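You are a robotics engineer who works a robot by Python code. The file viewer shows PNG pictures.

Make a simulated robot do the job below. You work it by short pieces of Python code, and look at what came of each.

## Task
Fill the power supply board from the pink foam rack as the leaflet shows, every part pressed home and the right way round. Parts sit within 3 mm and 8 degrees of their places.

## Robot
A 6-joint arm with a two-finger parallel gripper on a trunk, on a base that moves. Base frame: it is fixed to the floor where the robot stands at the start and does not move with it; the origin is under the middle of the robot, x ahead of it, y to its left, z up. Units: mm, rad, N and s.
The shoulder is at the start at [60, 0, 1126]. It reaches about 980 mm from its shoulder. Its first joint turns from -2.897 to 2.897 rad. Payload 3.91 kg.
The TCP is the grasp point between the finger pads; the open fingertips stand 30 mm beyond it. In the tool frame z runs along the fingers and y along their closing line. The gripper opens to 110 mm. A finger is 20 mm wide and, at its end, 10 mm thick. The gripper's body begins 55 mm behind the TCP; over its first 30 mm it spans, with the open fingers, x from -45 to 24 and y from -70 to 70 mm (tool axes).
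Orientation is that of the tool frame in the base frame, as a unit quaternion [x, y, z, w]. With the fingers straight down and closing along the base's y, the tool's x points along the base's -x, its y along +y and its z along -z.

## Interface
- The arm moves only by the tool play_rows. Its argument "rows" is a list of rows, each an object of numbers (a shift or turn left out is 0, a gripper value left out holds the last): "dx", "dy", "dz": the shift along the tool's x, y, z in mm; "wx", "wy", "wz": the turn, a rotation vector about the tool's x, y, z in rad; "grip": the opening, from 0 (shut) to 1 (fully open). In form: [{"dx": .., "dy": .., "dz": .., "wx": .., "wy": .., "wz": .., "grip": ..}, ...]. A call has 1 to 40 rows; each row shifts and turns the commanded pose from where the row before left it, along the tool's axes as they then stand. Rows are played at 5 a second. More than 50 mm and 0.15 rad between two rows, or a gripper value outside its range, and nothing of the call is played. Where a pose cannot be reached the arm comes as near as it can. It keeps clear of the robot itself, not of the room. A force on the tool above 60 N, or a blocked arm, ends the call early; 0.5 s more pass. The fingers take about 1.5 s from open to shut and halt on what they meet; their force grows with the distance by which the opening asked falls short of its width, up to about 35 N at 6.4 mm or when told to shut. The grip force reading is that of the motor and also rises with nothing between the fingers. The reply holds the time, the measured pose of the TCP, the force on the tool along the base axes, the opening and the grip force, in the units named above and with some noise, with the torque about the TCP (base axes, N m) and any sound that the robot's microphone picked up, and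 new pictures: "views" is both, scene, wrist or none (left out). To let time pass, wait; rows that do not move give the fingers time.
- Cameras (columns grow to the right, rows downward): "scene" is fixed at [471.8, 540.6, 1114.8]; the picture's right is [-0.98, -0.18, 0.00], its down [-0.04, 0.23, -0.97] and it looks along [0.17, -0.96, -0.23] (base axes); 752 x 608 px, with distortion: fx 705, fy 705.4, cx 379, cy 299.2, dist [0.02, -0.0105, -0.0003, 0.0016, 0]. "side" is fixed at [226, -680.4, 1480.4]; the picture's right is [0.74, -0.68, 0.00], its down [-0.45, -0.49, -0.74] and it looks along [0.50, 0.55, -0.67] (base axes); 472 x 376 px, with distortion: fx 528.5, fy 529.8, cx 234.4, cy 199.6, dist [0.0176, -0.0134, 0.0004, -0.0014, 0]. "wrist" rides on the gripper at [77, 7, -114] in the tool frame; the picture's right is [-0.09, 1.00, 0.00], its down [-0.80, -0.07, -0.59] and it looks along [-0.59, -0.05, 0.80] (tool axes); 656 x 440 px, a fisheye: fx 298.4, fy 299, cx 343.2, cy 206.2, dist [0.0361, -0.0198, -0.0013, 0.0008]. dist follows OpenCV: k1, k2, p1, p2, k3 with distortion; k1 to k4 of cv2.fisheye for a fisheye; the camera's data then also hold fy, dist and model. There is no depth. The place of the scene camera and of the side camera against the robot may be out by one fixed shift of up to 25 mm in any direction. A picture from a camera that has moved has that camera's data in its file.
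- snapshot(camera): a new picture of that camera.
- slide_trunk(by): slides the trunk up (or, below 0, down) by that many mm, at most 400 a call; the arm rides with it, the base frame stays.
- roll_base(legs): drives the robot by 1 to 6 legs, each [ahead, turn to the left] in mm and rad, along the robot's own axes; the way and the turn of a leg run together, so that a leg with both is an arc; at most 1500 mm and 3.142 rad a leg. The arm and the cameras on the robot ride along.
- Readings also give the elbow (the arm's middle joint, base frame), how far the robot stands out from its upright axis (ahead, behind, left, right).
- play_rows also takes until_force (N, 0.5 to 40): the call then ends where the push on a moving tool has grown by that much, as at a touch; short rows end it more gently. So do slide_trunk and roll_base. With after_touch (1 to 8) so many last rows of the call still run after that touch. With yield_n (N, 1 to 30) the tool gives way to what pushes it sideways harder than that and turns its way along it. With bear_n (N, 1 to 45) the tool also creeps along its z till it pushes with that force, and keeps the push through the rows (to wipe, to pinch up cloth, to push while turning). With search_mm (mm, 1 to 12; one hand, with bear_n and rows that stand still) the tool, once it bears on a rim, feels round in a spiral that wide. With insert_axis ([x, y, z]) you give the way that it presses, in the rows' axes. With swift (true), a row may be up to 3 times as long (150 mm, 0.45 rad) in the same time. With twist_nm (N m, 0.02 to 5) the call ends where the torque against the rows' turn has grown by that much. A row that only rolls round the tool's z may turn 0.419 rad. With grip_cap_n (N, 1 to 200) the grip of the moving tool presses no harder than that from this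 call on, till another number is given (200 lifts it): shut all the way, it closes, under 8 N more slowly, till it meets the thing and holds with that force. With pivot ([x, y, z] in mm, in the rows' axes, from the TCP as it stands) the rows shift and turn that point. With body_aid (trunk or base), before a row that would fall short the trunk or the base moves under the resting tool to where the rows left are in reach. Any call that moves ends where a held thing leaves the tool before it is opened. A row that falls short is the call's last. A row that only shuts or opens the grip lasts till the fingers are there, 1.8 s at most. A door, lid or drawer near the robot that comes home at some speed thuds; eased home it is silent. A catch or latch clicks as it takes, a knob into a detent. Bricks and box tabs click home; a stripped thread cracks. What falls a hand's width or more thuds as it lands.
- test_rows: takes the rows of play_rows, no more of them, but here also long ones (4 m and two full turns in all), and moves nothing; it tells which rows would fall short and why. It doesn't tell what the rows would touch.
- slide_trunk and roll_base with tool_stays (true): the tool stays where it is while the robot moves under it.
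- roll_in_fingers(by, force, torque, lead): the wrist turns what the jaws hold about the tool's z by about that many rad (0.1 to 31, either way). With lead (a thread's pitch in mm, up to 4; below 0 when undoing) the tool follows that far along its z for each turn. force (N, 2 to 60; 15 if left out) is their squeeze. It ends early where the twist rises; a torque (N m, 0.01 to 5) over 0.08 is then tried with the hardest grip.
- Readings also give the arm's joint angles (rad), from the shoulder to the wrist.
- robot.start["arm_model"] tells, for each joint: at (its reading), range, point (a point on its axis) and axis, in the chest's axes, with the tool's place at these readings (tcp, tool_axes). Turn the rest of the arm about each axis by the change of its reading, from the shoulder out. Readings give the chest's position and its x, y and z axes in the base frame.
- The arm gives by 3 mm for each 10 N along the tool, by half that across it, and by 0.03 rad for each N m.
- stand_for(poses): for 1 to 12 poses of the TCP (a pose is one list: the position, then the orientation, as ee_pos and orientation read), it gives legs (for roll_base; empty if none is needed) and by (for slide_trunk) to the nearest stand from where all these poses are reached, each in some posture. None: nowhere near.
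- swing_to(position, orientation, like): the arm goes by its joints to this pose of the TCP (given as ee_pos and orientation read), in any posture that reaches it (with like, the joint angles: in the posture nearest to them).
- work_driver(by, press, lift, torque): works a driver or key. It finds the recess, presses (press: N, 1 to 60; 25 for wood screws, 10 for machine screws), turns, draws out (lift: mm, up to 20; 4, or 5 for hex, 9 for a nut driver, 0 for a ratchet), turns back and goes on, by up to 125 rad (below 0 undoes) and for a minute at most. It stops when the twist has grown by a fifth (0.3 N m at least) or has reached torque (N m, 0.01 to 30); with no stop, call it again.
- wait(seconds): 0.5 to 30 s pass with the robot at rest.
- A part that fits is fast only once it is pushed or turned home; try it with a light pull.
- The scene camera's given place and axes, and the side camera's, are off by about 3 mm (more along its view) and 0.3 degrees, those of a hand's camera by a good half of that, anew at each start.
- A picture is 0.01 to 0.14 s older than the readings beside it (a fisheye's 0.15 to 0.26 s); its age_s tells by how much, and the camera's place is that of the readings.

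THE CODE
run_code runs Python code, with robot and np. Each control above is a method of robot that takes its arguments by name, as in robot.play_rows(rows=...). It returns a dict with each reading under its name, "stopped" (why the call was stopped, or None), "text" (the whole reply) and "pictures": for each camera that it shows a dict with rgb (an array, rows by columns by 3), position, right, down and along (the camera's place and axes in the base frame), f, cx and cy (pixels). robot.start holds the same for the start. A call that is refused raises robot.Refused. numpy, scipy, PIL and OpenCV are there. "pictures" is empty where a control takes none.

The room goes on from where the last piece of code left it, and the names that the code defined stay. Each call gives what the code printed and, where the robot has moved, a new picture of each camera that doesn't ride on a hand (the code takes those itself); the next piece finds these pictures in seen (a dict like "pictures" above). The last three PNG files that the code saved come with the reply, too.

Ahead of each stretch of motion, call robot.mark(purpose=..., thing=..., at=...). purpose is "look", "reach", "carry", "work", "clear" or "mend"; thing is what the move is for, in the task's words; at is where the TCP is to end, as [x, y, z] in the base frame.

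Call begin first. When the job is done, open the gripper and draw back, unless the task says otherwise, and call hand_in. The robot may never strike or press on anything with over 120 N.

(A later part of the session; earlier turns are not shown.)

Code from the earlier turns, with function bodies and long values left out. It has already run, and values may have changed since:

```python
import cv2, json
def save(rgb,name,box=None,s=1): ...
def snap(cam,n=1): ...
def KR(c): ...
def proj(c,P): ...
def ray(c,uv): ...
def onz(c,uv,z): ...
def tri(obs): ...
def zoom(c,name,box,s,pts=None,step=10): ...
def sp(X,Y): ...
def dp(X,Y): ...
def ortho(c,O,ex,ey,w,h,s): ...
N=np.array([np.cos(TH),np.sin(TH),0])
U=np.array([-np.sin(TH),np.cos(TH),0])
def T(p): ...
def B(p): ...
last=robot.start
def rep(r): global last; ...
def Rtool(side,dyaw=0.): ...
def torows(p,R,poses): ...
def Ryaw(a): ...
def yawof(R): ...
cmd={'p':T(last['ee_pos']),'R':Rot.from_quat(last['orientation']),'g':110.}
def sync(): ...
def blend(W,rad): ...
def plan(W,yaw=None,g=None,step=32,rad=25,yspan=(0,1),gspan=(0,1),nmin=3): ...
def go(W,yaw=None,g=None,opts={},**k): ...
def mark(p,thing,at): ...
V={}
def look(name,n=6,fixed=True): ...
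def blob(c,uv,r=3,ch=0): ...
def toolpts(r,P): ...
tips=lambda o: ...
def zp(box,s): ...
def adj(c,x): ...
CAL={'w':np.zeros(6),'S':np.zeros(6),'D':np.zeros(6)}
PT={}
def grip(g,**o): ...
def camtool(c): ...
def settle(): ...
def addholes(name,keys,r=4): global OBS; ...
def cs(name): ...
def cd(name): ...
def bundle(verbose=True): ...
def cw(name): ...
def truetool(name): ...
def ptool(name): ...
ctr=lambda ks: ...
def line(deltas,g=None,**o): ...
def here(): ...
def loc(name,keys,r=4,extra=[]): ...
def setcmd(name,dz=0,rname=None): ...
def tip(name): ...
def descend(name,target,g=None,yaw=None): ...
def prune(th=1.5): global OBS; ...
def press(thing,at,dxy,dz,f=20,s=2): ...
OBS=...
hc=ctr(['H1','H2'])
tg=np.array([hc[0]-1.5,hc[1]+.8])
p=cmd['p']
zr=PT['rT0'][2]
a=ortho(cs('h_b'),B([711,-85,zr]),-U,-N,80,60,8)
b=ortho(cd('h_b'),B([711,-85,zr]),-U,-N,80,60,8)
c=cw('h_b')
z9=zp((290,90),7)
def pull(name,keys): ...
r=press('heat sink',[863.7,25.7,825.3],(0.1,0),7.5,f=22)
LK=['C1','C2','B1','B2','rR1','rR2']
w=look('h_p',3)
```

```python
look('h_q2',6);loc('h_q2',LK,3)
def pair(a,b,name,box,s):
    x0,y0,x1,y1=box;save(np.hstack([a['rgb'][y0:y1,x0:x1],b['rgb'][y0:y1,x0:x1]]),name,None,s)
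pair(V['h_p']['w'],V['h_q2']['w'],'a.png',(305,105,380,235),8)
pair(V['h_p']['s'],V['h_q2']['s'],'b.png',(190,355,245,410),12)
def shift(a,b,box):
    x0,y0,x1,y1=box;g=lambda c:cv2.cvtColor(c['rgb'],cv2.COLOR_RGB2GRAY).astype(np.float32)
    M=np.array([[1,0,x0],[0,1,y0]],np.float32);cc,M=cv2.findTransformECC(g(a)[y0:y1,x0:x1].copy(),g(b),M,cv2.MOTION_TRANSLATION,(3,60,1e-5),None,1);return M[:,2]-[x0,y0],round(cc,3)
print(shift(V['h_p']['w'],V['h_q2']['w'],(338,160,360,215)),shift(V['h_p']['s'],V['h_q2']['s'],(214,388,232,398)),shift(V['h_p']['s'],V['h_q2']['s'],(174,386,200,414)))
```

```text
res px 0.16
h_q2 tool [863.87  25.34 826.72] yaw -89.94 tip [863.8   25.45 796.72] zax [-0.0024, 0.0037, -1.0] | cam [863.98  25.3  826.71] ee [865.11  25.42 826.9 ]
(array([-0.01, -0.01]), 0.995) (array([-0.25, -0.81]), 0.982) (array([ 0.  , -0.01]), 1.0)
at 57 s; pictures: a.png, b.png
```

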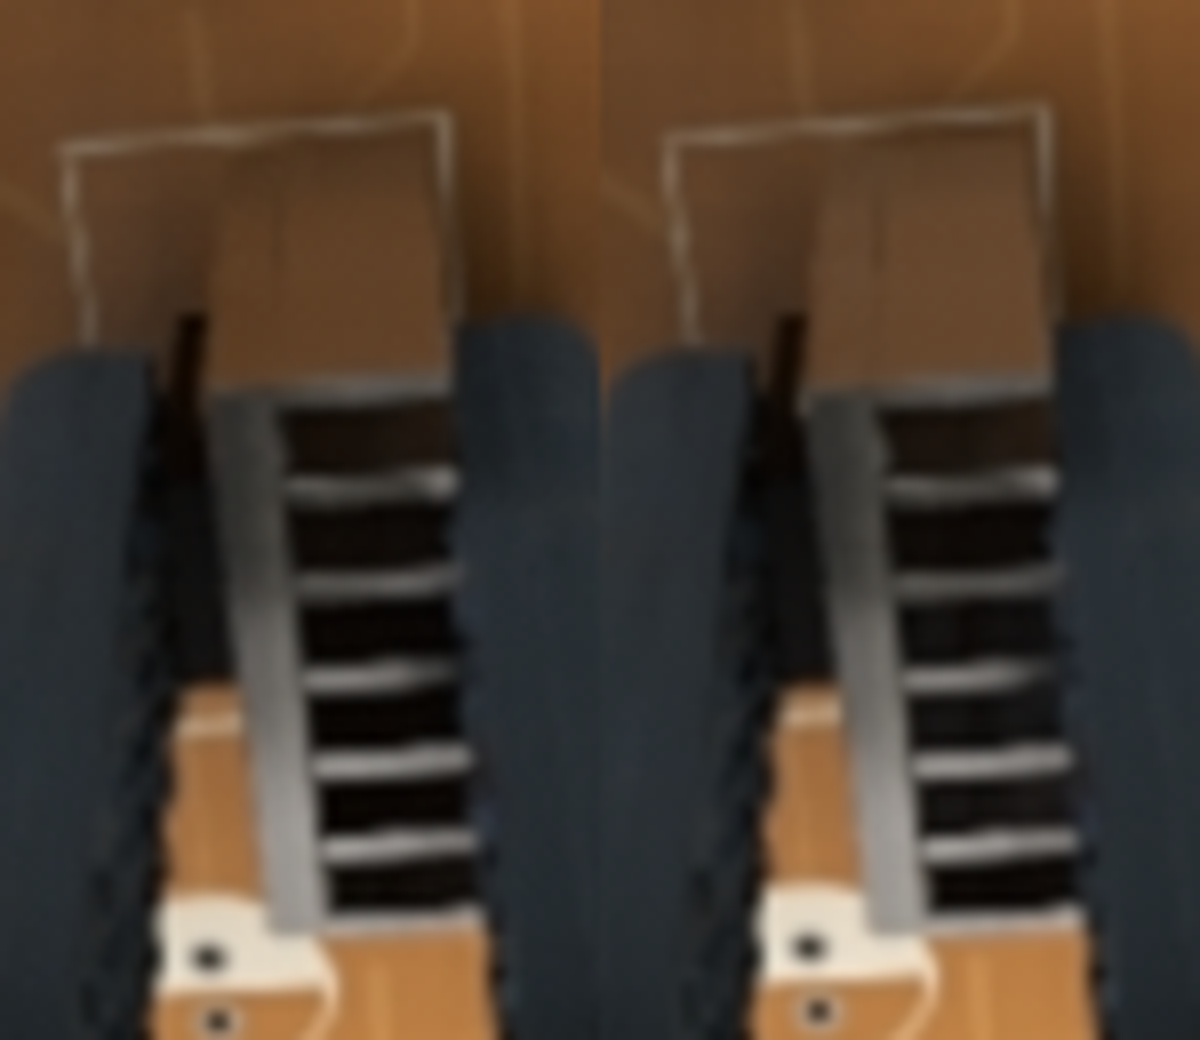

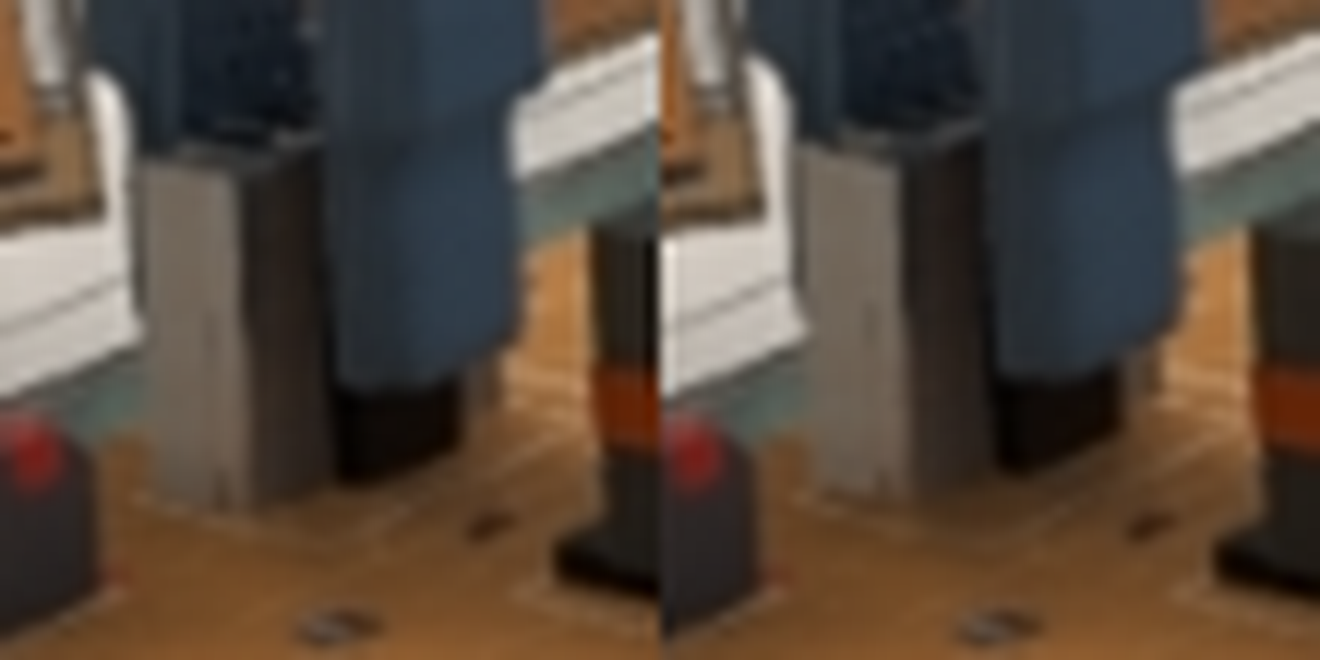

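```python
mark('mend','heat sink',[863.8,25.4,825.2])
line([[0,0,2],[0,0,2.5],[0,0,1.5]])
look('h_l',3,False);loc('h_l',LK,3)
r=rep(robot.play_rows(rows=[{'dz':0}]*3,bear_n=26,search_mm=2))
V['h_p0']=V['h_p'];w=look('h_p',3);loc('h_p',LK,3)
print(shift(V['h_p0']['w'],w,(338,160,360,215)),shift(V['h_p0']['s'],V['h_p']['s'],(214,388,232,398)))
```

```text
t 58.3 T [863.52  27.19 829.3 ] xaxis [-0.0013, 1.0, 0.0056] zaxis [-0.001, 0.0056, -1.0] F [-0.58  0.43 -3.2 ] M [-0.02  0.07 -0.04] open 18.0 35.2 stop None
   > joints allow a turn about the tool's z of: [1.571, -4.363]
   res px 0.11
h_l tool [863.87  25.45 827.98] yaw -89.93 tip [863.8   25.52 797.98] zax [-0.0022, 0.0022, -1.0] | cam [863.43  26.47 829.81] ee [863.52  27.19 829.3 ]
t 62.0 T [864.46  26.35 825.6 ] xaxis [0.0015, 1.0, 0.0074] zaxis [-0.007, 0.0074, -0.9999] F [-4.38  0.68  2.5 ] M [ 0.03  0.14 -0.04] open 18.0 35.2 stop stopped in row 3: it sank and bears again, or is held from two sides; the commanded pose is now the measured one
   > mean force: [-1.35, 0.66, 9.66]
   > joints allow a turn about the tool's z of: [1.571, -4.363]
   > the tool went since the first touch: [0.3, -0.1, -5.8]
   > stopped in row 3: it sank and bears again, or is held from two sides; the commanded pose is now the measured one
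   res px 0.18
h_p tool [864.15  25.31 825.15] yaw -90.03 tip [863.92  25.4  795.15] zax [-0.0078, 0.0033, -1.0] | cam [863.61  25.36 825.18] ee [864.46  26.35 825.6 ]
(array([0.01, 0.06]), 0.993) (array([ 0.01, -0.09]), 0.999)
at 62 s; pictures: scene, side
```

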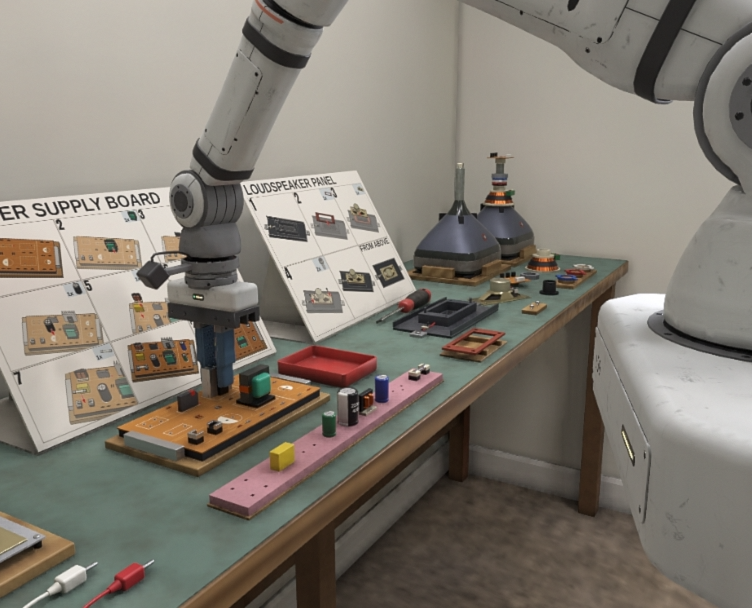

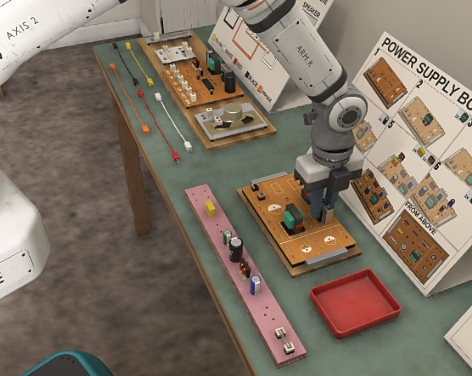

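```python
setcmd('h_p')
r=line([[0,0,.8]]*5+[[0,0,0]]*3)
look('h_q',3,False);loc('h_q',LK,3)
```

```text
t 63.6 T [864.46  26.35 825.8 ] xaxis [0.0016, 1.0, 0.0086] zaxis [-0.0086, 0.0086, -0.9999] F [-3.7   1.77 -6.5 ] M [ 0.    0.15 -0.02] open 18.0 34.5 stop None
   > mean force: [-2.82, 1.29, -6.02]
   > joints allow a turn about the tool's z of: [1.571, -4.363]
   res px 0.18
h_q tool [864.3   25.26 825.32] yaw -90.05 tip [863.98  25.39 795.32] zax [-0.0109, 0.0044, -0.9999] | cam [863.71  25.39 825.42] ee [864.46  26.35 825.8 ]
at 64 s; pictures: scene, side
```

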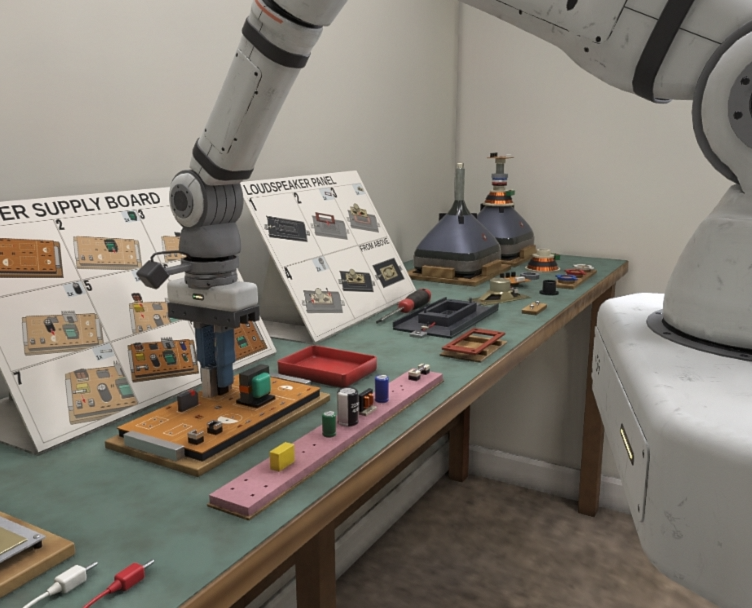

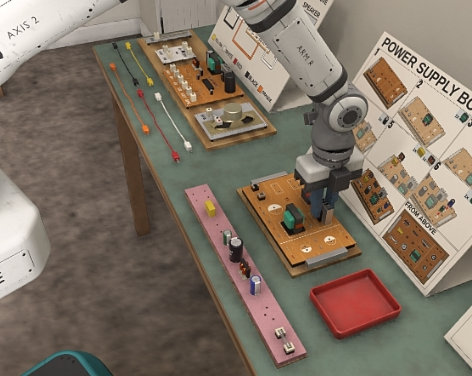

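```python
r=line([[-.7,.3,-.4]]+[[0,0,0]]*4)
look('h_q',3,False);loc('h_q',LK,3)
```

```text
t 64.7 T [864.23  26.38 825.9 ] xaxis [0.0015, 1.0, 0.0062] zaxis [-0.0054, 0.0063, -1.0] F [-0.6   0.21 -4.7 ] M [0.03 0.07 0.  ] open 18.0 35.0 stop None
   > mean force: [-1.41, 0.28, -4.41]
   > joints allow a turn about the tool's z of: [1.571, -4.363]
   res px 0.15
h_q tool [864.08  25.37 825.4 ] yaw -90.02 tip [863.89  25.46 795.4 ] zax [-0.0062, 0.0028, -1.0] | cam [864.12  25.26 826.03] ee [864.23  26.38 825.9 ]
at 65 s; pictures: scene, side
```

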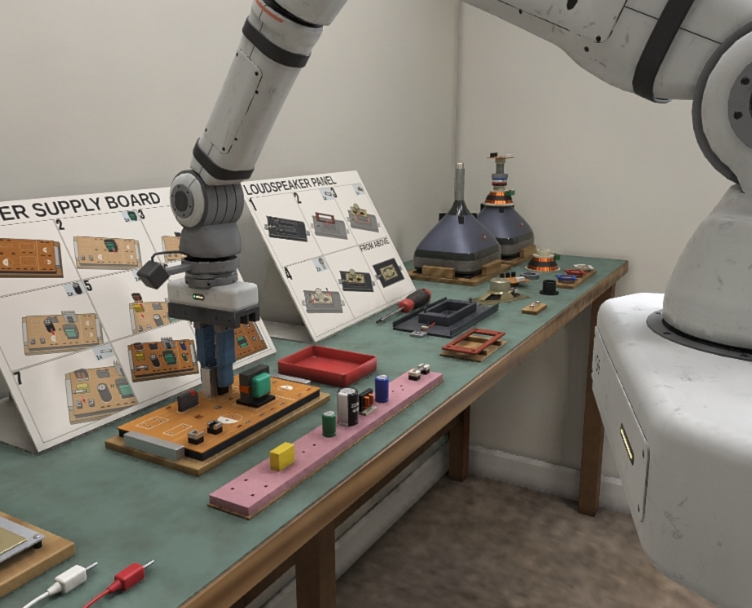

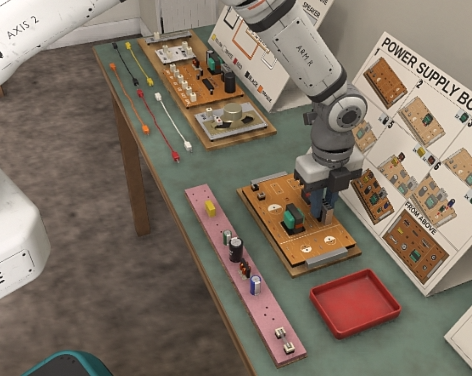

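```python
mark('mend','heat sink',[863.8,25.4,825.2])
r=line([[-.3,0,2],[0,0,3],[0,0,3],[0,0,1],[0,0,0],[0,0,0]])
look('h_l',3);loc('h_l',LK,3)
print(shift(V['h_p0']['w'],V['h_l']['w'],(338,160,360,215)))
```

```text
t 66.0 T [864.94  25.89 835.2 ] xaxis [0.0004, 1.0, 0.0039] zaxis [-0.0021, 0.0039, -1.0] F [ 0.38 -0.18 -0.4 ] M [ 0.   -0.01  0.01] open 18.0 34.7 stop None
   > mean force: [0.09, -0.2, -0.45]
   > joints allow a turn about the tool's z of: [1.571, -4.363]
   > heard: pop
   res px 0.09
h_l tool [865.04  25.45 836.12] yaw -89.95 tip [864.95  25.54 806.12] zax [-0.003, 0.0028, -1.0] | cam [864.75  25.86 836.12] ee [864.94  25.89 835.2 ]
(array([0.09, 0.03]), 0.997)
at 66 s; pictures: scene, side
```

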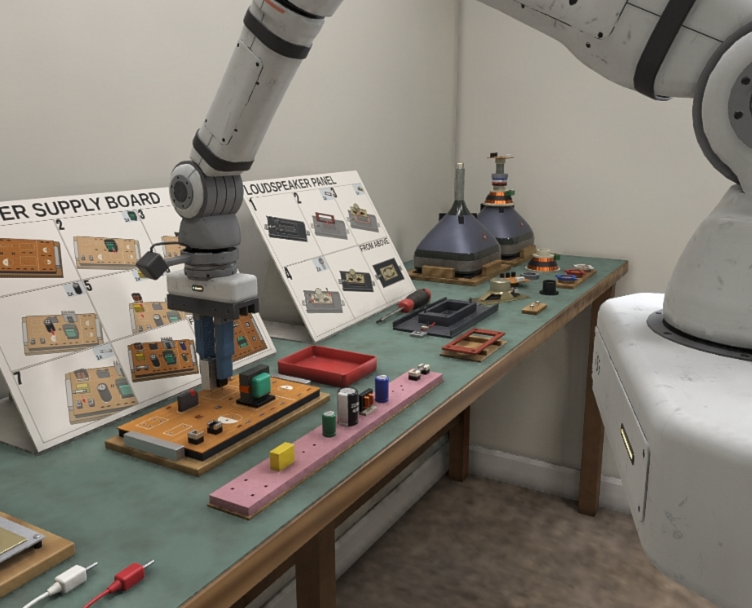

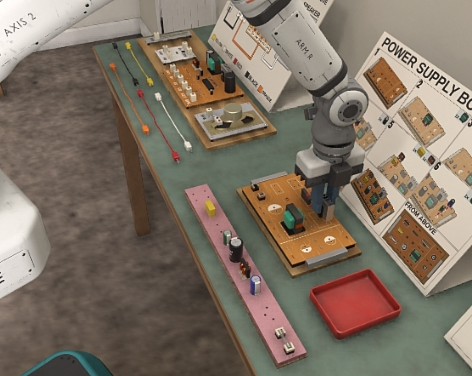

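```python
def pull(name,keys,f=2.6):
    setcmd(name+'_p');d=float(np.clip((f+last['contact_force'][2])/2.1,1.5,2.9))
    r=line([[0,0,d/2]]*2+[[0,0,0]]*2)
    look(name+'_q',3,False);loc(name+'_q',keys,3)
    rise=tip(name+'_q')[2]-tip(name+'_p')[2];print('rise',round(rise,2));return rise
r=line([[-.8,-.05,-2],[-.45,-.05,-1.5],[0,0,-.7]],until_force=5)
r=rep(robot.play_rows(rows=[{'dz':0}]*3,bear_n=24,search_mm=2))
w=look('h_p',3);loc('h_p',LK,3)
if 'snap' in r['text']: pull('h',LK)
```

```text
t 66.9 T [862.53  26.1  832.5 ] xaxis [-0.0013, 1.0, 0.0056] zaxis [-0.001, 0.0056, -1.0] F [0.14 0.79 0.2 ] M [ 0.01 -0.03 -0.01] open 18.0 34.4 stop None
   > joints allow a turn about the tool's z of: [1.571, -4.363]
t 70.2 T [863.9   25.84 824.3 ] xaxis [0.0032, 1.0, 0.0053] zaxis [-0.0109, 0.0053, -0.9999] F [-3.27  0.86  2.1 ] M [-0.01  0.08  0.01] open 18.0 35.2 stop stopped in row 3: it sank and bears again, or is held from two sides; the commanded pose is now the measured one
   > mean force: [0.85, 0.99, 9.05]
   > joints allow a turn about the tool's z of: [1.571, -4.363]
   > the tool went since the first touch: [0.6, -0.2, -4.9]
   > heard: snap
   > stopped in row 3: it sank and bears again, or is held from two sides; the commanded pose is now the measured one
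   res px 0.14
h_p tool [864.24  25.44 825.05] yaw -90.12 tip [863.87  25.45 795.05] zax [-0.0123, 0.0001, -0.9999] | cam [863.9   25.89 825.29] ee [863.9   25.84 824.3 ]
t 71.1 T [863.9   25.84 824.3 ] xaxis [0.0032, 1.0, 0.0053] zaxis [-0.0109, 0.0053, -0.9999] F [-3.57 -2.21 -1.6 ] M [-0.05  0.07  0.03] open 18.0 35.4 stop None
   > mean force: [-2.68, -0.62, -1.62]
   > joints allow a turn about the tool's z of: [1.571, -4.363]
   res px 0.12
h_q tool [864.25  25.5  825.04] yaw -90.11 tip [863.88  25.48 795.04] zax [-0.0127, -0.0008, -0.9999] | cam [863.89  26.02 825.26] ee [863.9   25.84 824.3 ]
rise -0.0
at 71 s; pictures: scene, side
```

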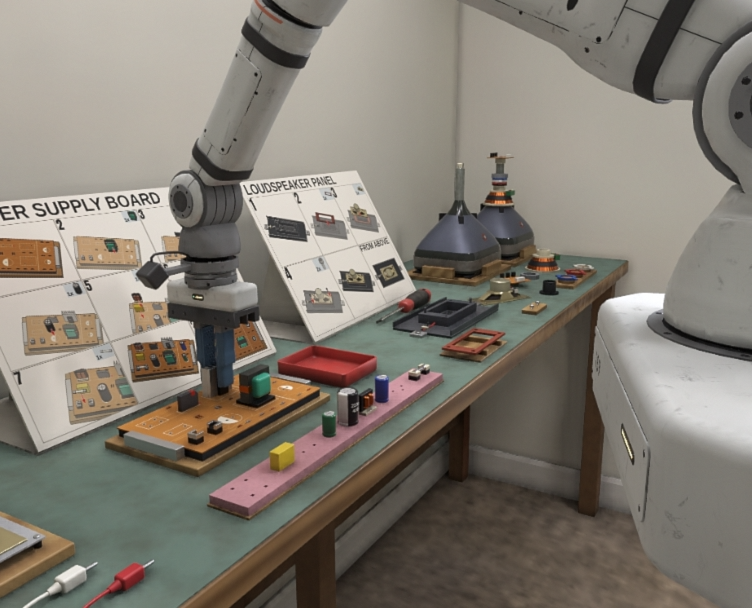

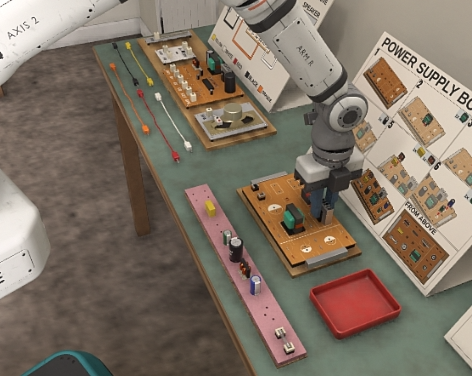

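```python
def release(thing,g):
    mark('clear',thing,cmd['p']+[0,0,45]);grip(g)
release('heat sink',28)
b=PT['bigtop'];print(b)
mark('reach','big black capacitor',[b[0],b[1],818])
p=cmd['p']
go([[p[0],p[1],885],[b[0],b[1],880],[b[0],b[1],853]],yaw=-90,g=40,gspan=(.35,.8),rad=20)
settle()
w=look('c_h');save(w['rgb'],'a.png',None,2);zoom(w,'b.png',(295,100,390,195),9);ptool('c_h')
```

```text
t 71.9 T [864.86  26.71 825.3 ] xaxis [0.0032, 1.0, 0.0053] zaxis [-0.0109, 0.0053, -0.9999] F [ 0.38 -0.18  0.  ] M [-0.01  0.02  0.  ] open 27.8 0.1 stop None
   > mean force: [-1.14, -0.12, -0.28]
   > joints allow a turn about the tool's z of: [1.571, -4.363]
[680.66   4.76 813.8 ]
t 74.5 T [681.36   5.18 850.8 ] xaxis [0.0031, 1.0, 0.0038] zaxis [0.0051, 0.0037, -1.0] F [0.12 0.26 0.4 ] M [-0.01 -0.03 -0.02] open 40.0 0.0 stop None
   > joints allow a turn about the tool's z of: [1.571, -4.363]
   rows 11 err [ 0.7   0.42 -2.2 ] roterr deg [ 0.21 -0.29 -0.18]
t 75.0 T [681.27   5.14 850.9 ] xaxis [0.0031, 1.0, 0.0038] zaxis [0.0051, 0.0037, -1.0] F [-0.14 -0.79  0.2 ] M [0.04 0.01 0.02] open 40.0 0.1 stop None
   > mean force: [-0.14, -0.19, 0.0]
c_h tool [681.16   4.68 851.65] yaw -90.13 tip [681.23   4.65 821.65] zax [0.0024, -0.0009, -1.0] | cam [681.16   4.68 851.65] ee [681.27   5.14 850.9 ]
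at 75 s; pictures: scene, side, a.png, b.png
```

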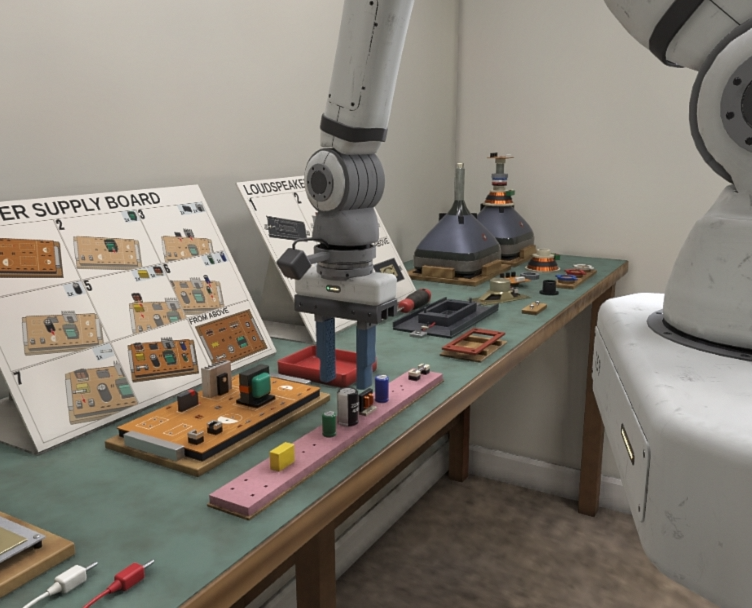

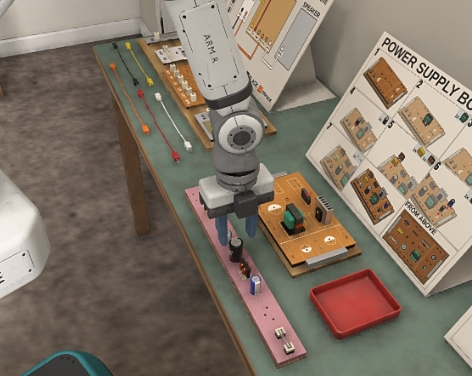

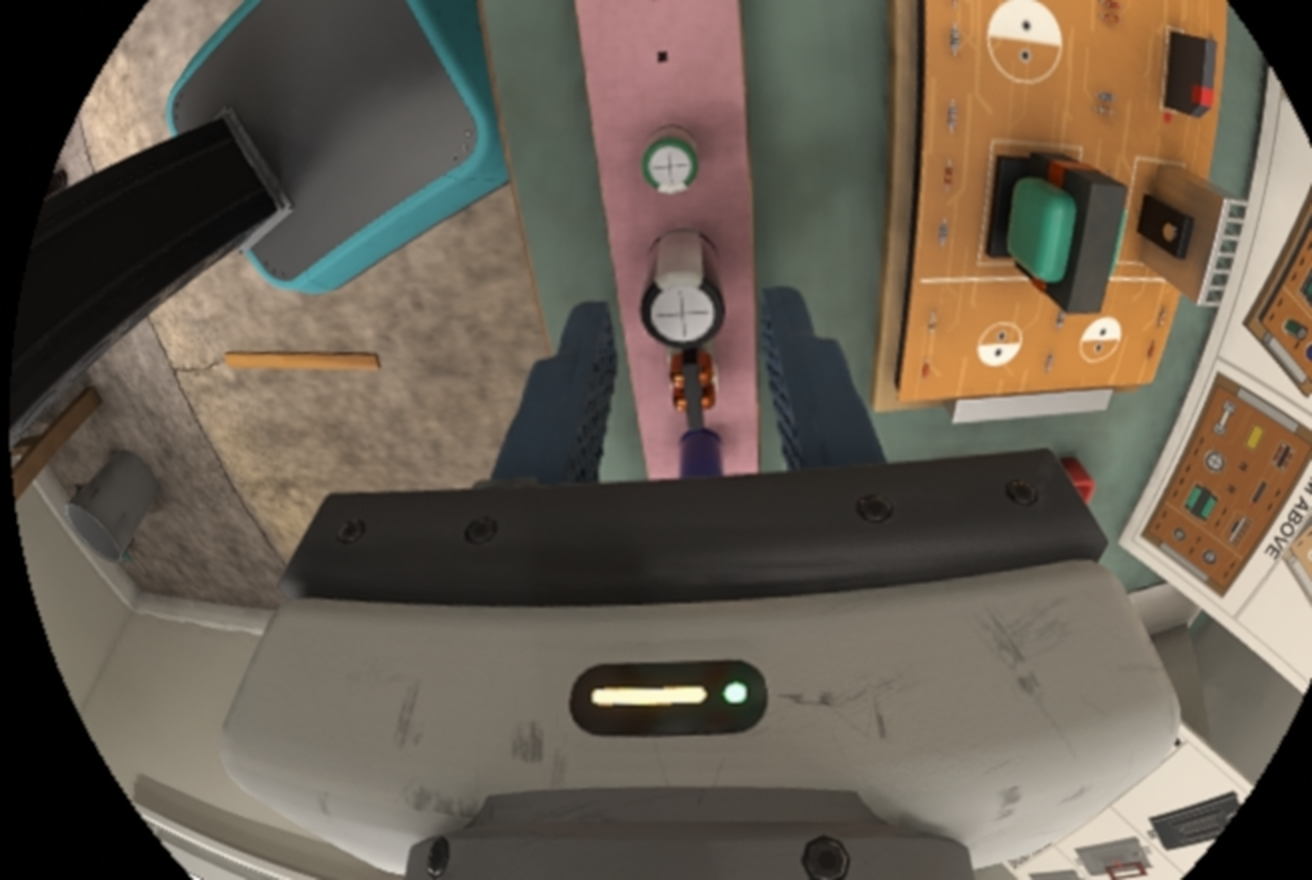

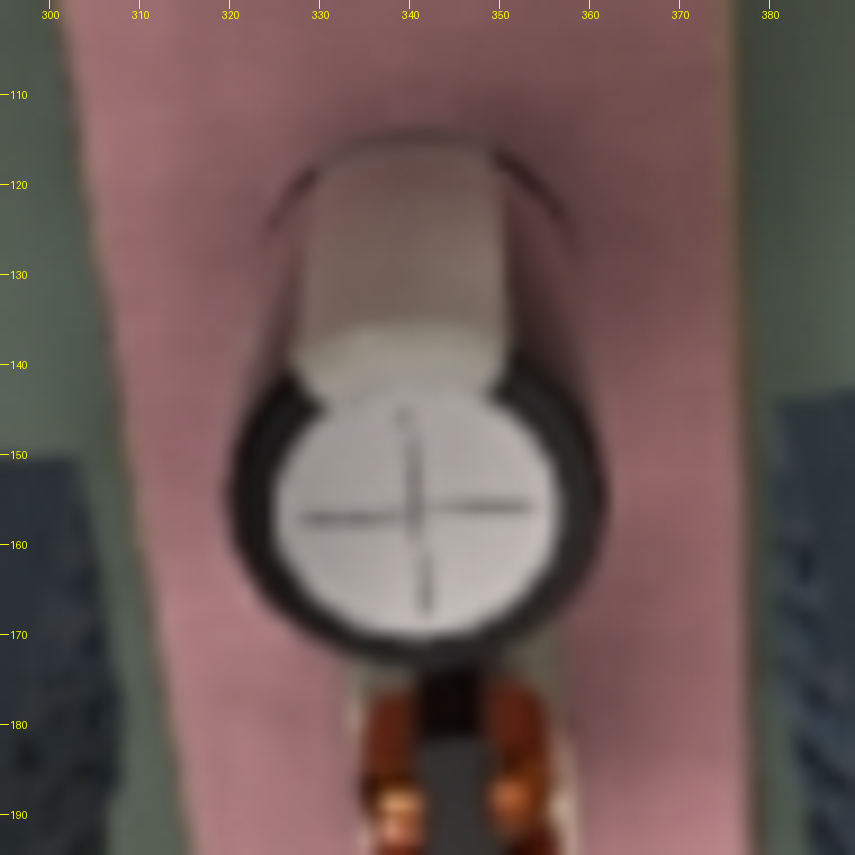

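```python
zc=zp((295,100),9)
addholes('c_h',['C1','C2','B1','B2','G1','G2','rR2'],3)
OBS+=[('c_h','bigtop',zc(416,513),.2),('c_h','gtop',np.array([670,166])/2-.25,.4)]
bundle(False);prune();ptool('c_h');c=cw('c_h');b=PT['bigtop'];print(b,PT['gtop'])
a1,a2=[T(onz(c,zc(*uv),b[2])) for uv in[(305,520),(530,506)]];print(np.degrees(np.arctan2(*(a2-a1)[1::-1])))
descend('c_h',[b[0],b[1],818],g=35)
grip(0)
w=look('c_g',4,False);zoom(w,'b.png',(295,120,390,230),8);loc('c_g',['C1','C2','G1','G2','rR2'],3)
```

```text
C1 [-1.81  0.13]; C2 [-1.81  0.07]; B1 [-1.2   0.19]; B2 [-1.12  0.2 ]; G1 [-1.35  0.25]; G2 [-1.31  0.15]; rR2 [-1.68  0.18]; 
rms 0.5288815542843024 zb 782.8236228288453 w [-0.36  0.85 -1.87] [-0.07  0.03 -0.02] S [5.35 5.14 0.81] [ 0.08 -0.11  0.11] D [-8.16  7.99 -1.65] [ 0.06  0.26 -0.01]
c_h tool [681.88   4.76 851.8 ] yaw -90.06 tip [681.99   4.78 821.8 ] zax [0.004, 0.0006, -1.0] | cam [681.16   4.68 851.65] ee [681.27   5.14 850.9 ]
[680.43   4.88 813.46] [680.56  44.61 799.39]
-1.22304829222659
t 76.3 T [680.65   5.67 816.3 ] xaxis [0.0031, 1.0, 0.0038] zaxis [0.0051, 0.0037, -1.0] F [-0.92  0.21  0.5 ] M [-0.01  0.04  0.03] open 36.9 0.0 stop None
   > joints allow a turn about the tool's z of: [1.571, -4.363]
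   rows 5 err [ 1.56  0.81 -2.9 ] roterr deg [ 0.21 -0.29 -0.18]
t 77.0 T [680.75   5.7  816.2 ] xaxis [0.0031, 1.0, 0.0038] zaxis [0.0051, 0.0037, -1.0] F [ 0.51 -0.24  0.  ] M [0.01 0.01 0.  ] open 23.7 35.1 stop None
   > mean force: [0.17, -0.09, 0.19]
   > joints allow a turn about the tool's z of: [1.571, -4.363]
   res px 0.1
c_g tool [680.5    5.92 817.05] yaw -90.12 tip [680.58   5.88 787.05] zax [0.0025, -0.0013, -1.0] | cam [680.49   6.87 817.06] ee [680.75   5.7  816.2 ]
at 77 s; pictures: scene, side, b.png
```

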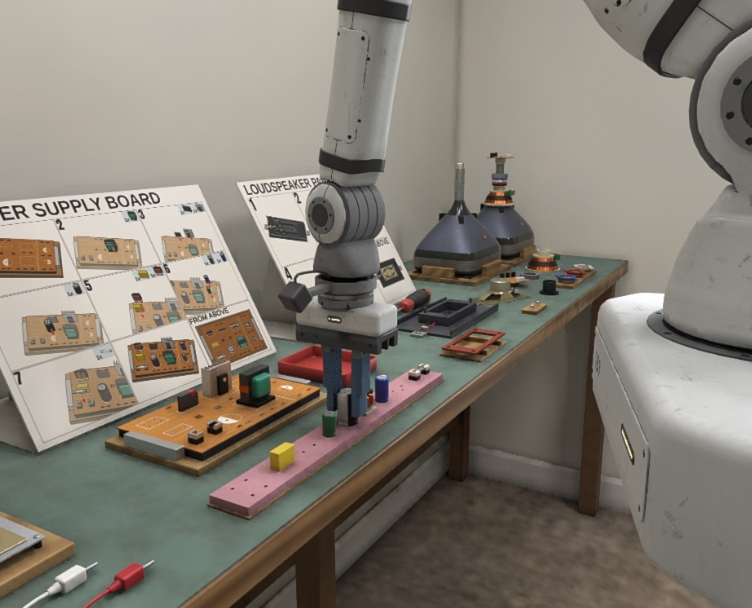

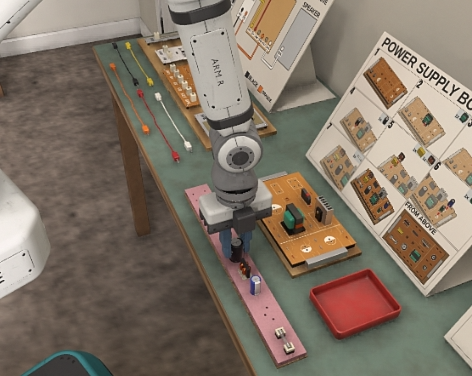

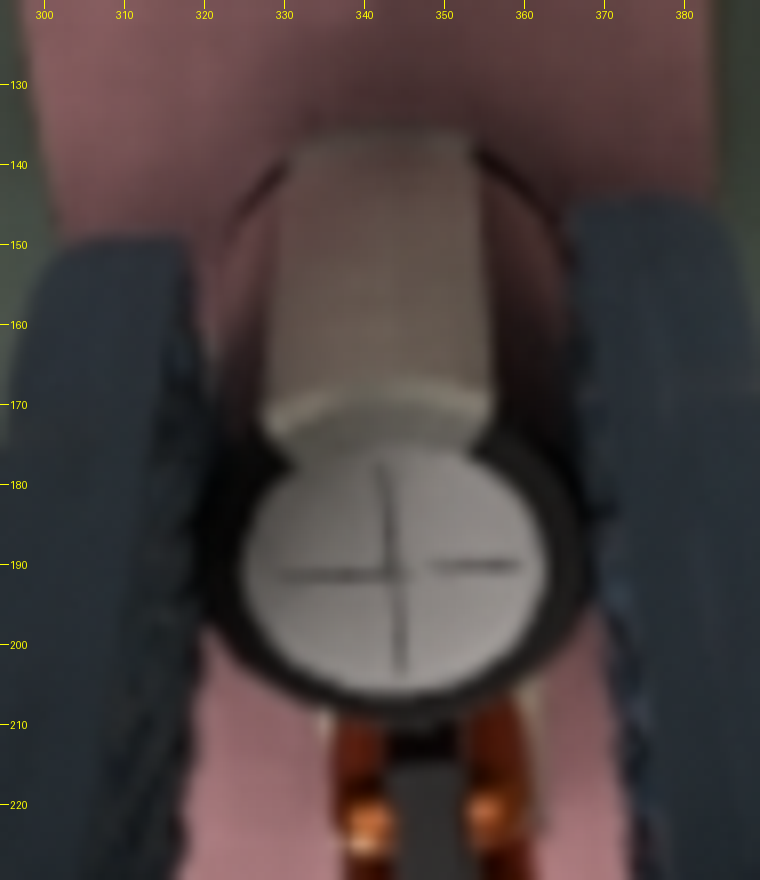

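```python
def carry(thing,gname,part,site,zc_=880,yaw=-90,flip=False,hover=12,**k):
    t=tip(gname);off=(t-np.array(part))[:2]*(-1 if flip else 1);tg=np.array(site)[:2]+off
    zh=t[2]+CAL['zb']-PT['rR2'][2];cmd['p']=t.copy()
    mark('carry',thing,[*tg,zh])
    go([[t[0],t[1],zc_],[*tg,zc_],[*tg,zh+hover]],yaw=yaw,**k);settle();print('target',tg,zh);return np.r_[tg,zh]
tg=carry('big black capacitor','c_g',PT['bigtop'],ctr(['C1','C2']),882,rad=22)
w=look('c_b');save(w['rgb'],'a.png',None,2);zoom(w,'b.png',(295,120,390,230),8)
LK=['Y1','Y2','K1','K2','K3','K4','rR1','rR2'];loc('c_b',LK,4)
def pins(name,keys,fn='c.png',hs=(0,6,12)):
    V[name]['s']=snap('scene',10);c=cs(name);pp=np.array([proj(c,B(PT[k]+[0,0,h])) for k in keys for h in hs]);m=pp.mean(0).astype(int)
    zoom(c,fn,(m[0]-22,m[1]-22,m[0]+22,m[1]+14),16,pts=pp)
pins('c_b',['C1','C2'])
print(shift(V['c_g']['w'],w,(328,178,360,204)),tg-tip('c_b'))
```

```text
t 79.4 T [794.63  83.25 840.1 ] xaxis [0.0031, 1.0, 0.0038] zaxis [0.0051, 0.0037, -1.0] F [0.09 0.35 0.  ] M [-0.03  0.03  0.  ] open 23.5 34.9 stop None
   > joints allow a turn about the tool's z of: [1.396, -4.538]
   rows 10 err [-0.98  0.57  1.36] roterr deg [ 0.21 -0.29 -0.18]
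t 79.9 T [794.65  83.47 839.8 ] xaxis [0.0031, 1.0, 0.0038] zaxis [0.0051, 0.0037, -1.0] F [1.35 0.37 0.4 ] M [-0.01 -0.01  0.  ] open 23.5 34.9 stop None
   > mean force: [-0.31, 0.02, -0.67]
target [795.61  82.68] 826.7423746186028
   res px 0.15
c_b tool [794.88  82.8  840.5 ] yaw -90.1 tip [794.94  82.8  810.5 ] zax [0.002, 0.0001, -1.0] | cam [795.32  81.95 841.39] ee [794.65  83.47 839.8 ]
(array([0.04, 0.  ]), 0.961) [  0.67  -0.13 -13.75]
at 80 s; pictures: scene, side, a.png, b.png, c.png
```

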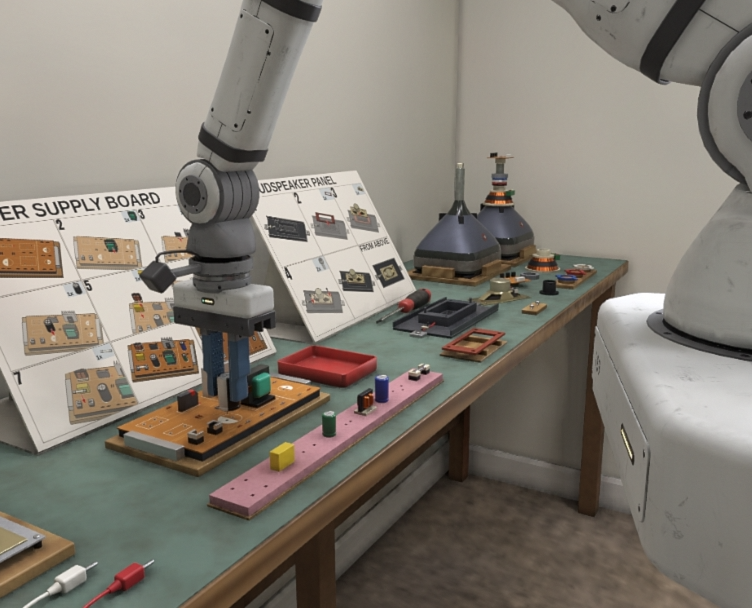

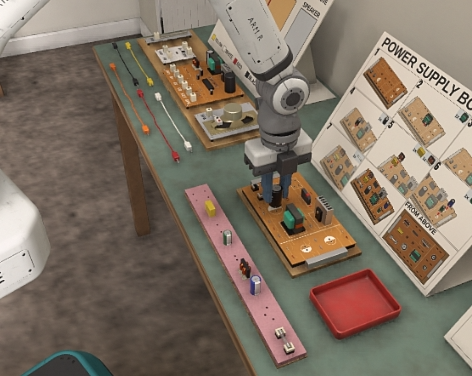

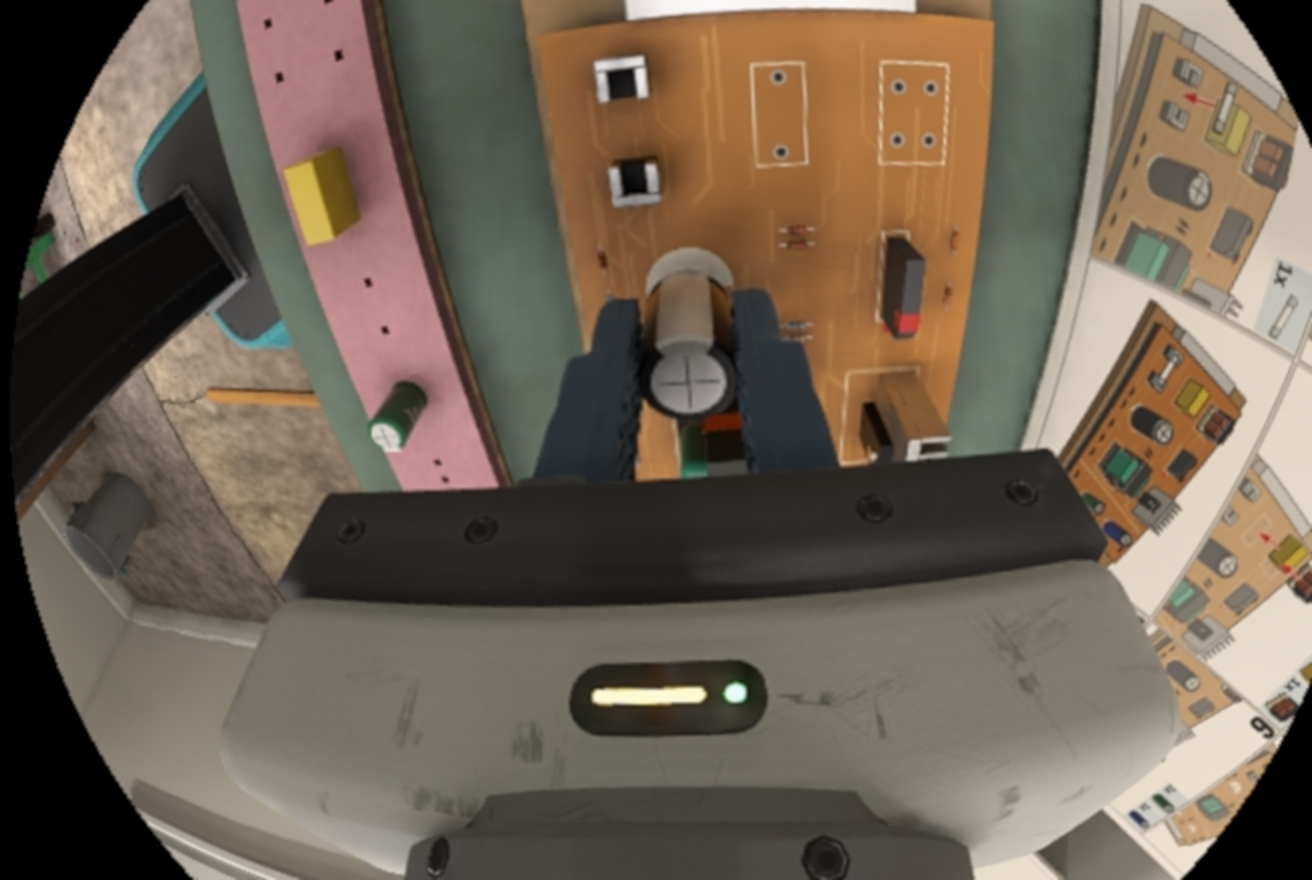

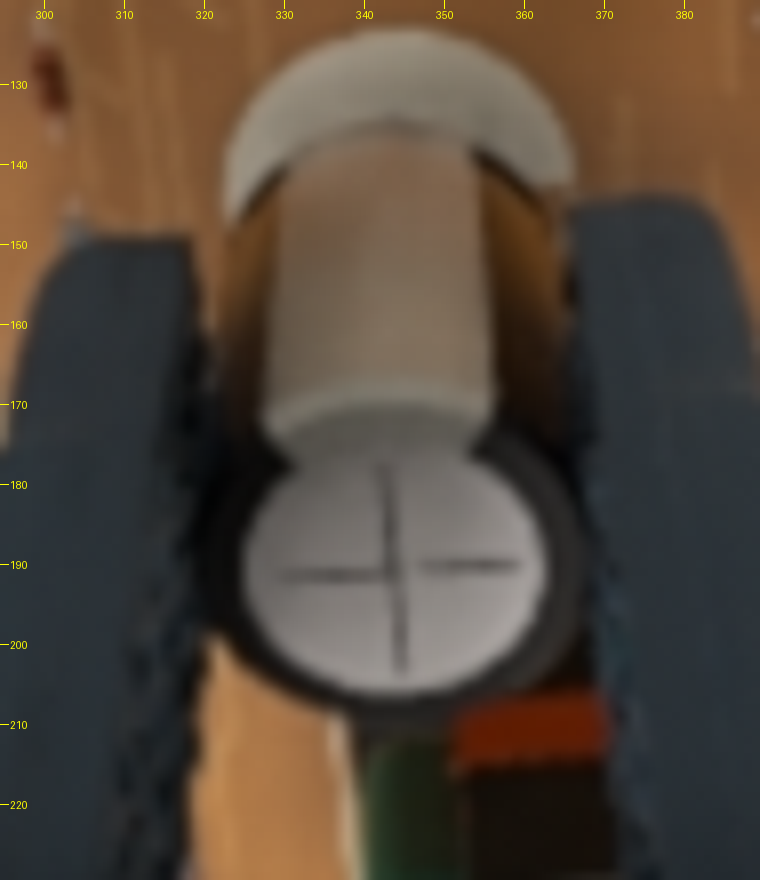

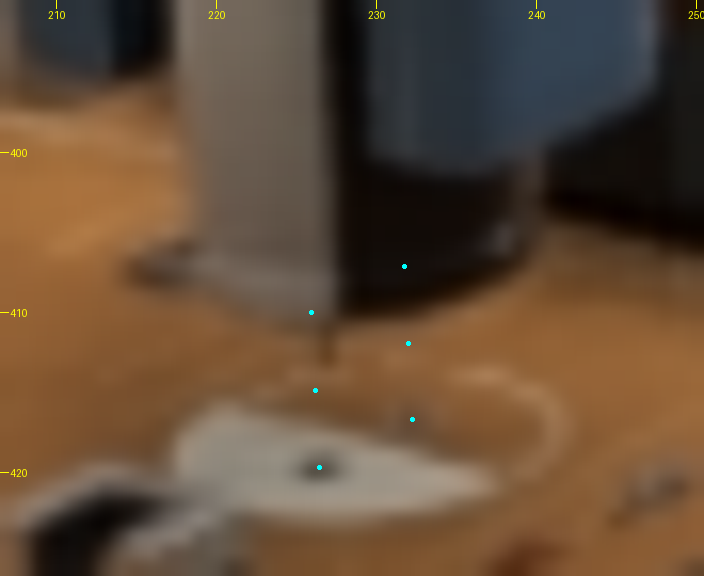

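```python
def insert(n,thing,tg,LK,dxy=None,f=20):
    d=tg-tip(n+'_b')
    r=press(thing,tg,d[:2] if dxy is None else dxy,-d[2]-7,f=f)
    look(n+'_p',3);loc(n+'_p',LK,4);print('from home',tip(n+'_p')-tg)
    if 'snap' in r['text']: return pull(n,LK)
insert('c','big black capacitor',tg,LK,(.9,.2))
zoom(V['c_q']['w'],'b.png',(295,120,390,230),7);zoom(snap('scene',4),'c.png',(170,345,280,445),8)
print(shift(V['c_g']['w'],V['c_q']['w'],(328,178,360,204)))
zoom(V['c_b']['w'],'a.png',(285,18,345,115),12)
```

```text
t 80.8 T [795.04  83.29 834.6 ] xaxis [0.0032, 1.0, 0.0033] zaxis [0.0023, 0.0033, -1.0] F [-1.29 -0.24  0.2 ] M [-0.03  0.08  0.01] open 23.5 35.0 stop None
   > joints allow a turn about the tool's z of: [1.396, -4.538]
t 84.2 T [794.92  82.72 827.  ] xaxis [0.0032, 1.0, 0.0028] zaxis [-0.0005, 0.0028, -1.0] F [-3.74  0.38  2.8 ] M [ 0.03  0.18 -0.01] open 23.5 34.8 stop stopped in row 3: it sank and bears again, or is held from two sides; the commanded pose is now the measured one
   > mean force: [-1.0, 0.6, 8.12]
   > joints allow a turn about the tool's z of: [1.396, -4.538]
   > the tool went since the first touch: [0.2, 0.1, -4.3]
   > heard: snap
   > stopped in row 3: it sank and bears again, or is held from two sides; the commanded pose is now the measured one
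   res px 0.09
c_p tool [795.63  82.79 826.8 ] yaw -90.08 tip [795.61  82.72 796.8 ] zax [-0.0008, -0.0022, -1.0] | cam [795.06  83.38 826.81] ee [794.92  82.72 827.  ]
from home [-0.    0.05  0.06]
t 85.1 T [794.92  82.72 827.  ] xaxis [0.0032, 1.0, 0.0039] zaxis [-0.0021, 0.0039, -1.0] F [-4.    0.81 -2.5 ] M [-0.    0.16 -0.02] open 23.5 35.2 stop None
   > mean force: [-2.8, 1.73, -2.22]
   > joints allow a turn about the tool's z of: [1.396, -4.538]
   res px 0.08
c_q tool [795.69  82.78 826.83] yaw -90.09 tip [795.62  82.72 796.83] zax [-0.0022, -0.002, -1.0] | cam [795.17  83.4  826.82] ee [794.92  82.72 827.  ]
rise 0.03
(array([-0.02,  0.02]), 0.956)
at 85 s; pictures: scene, side, b.png, c.png, a.png
```

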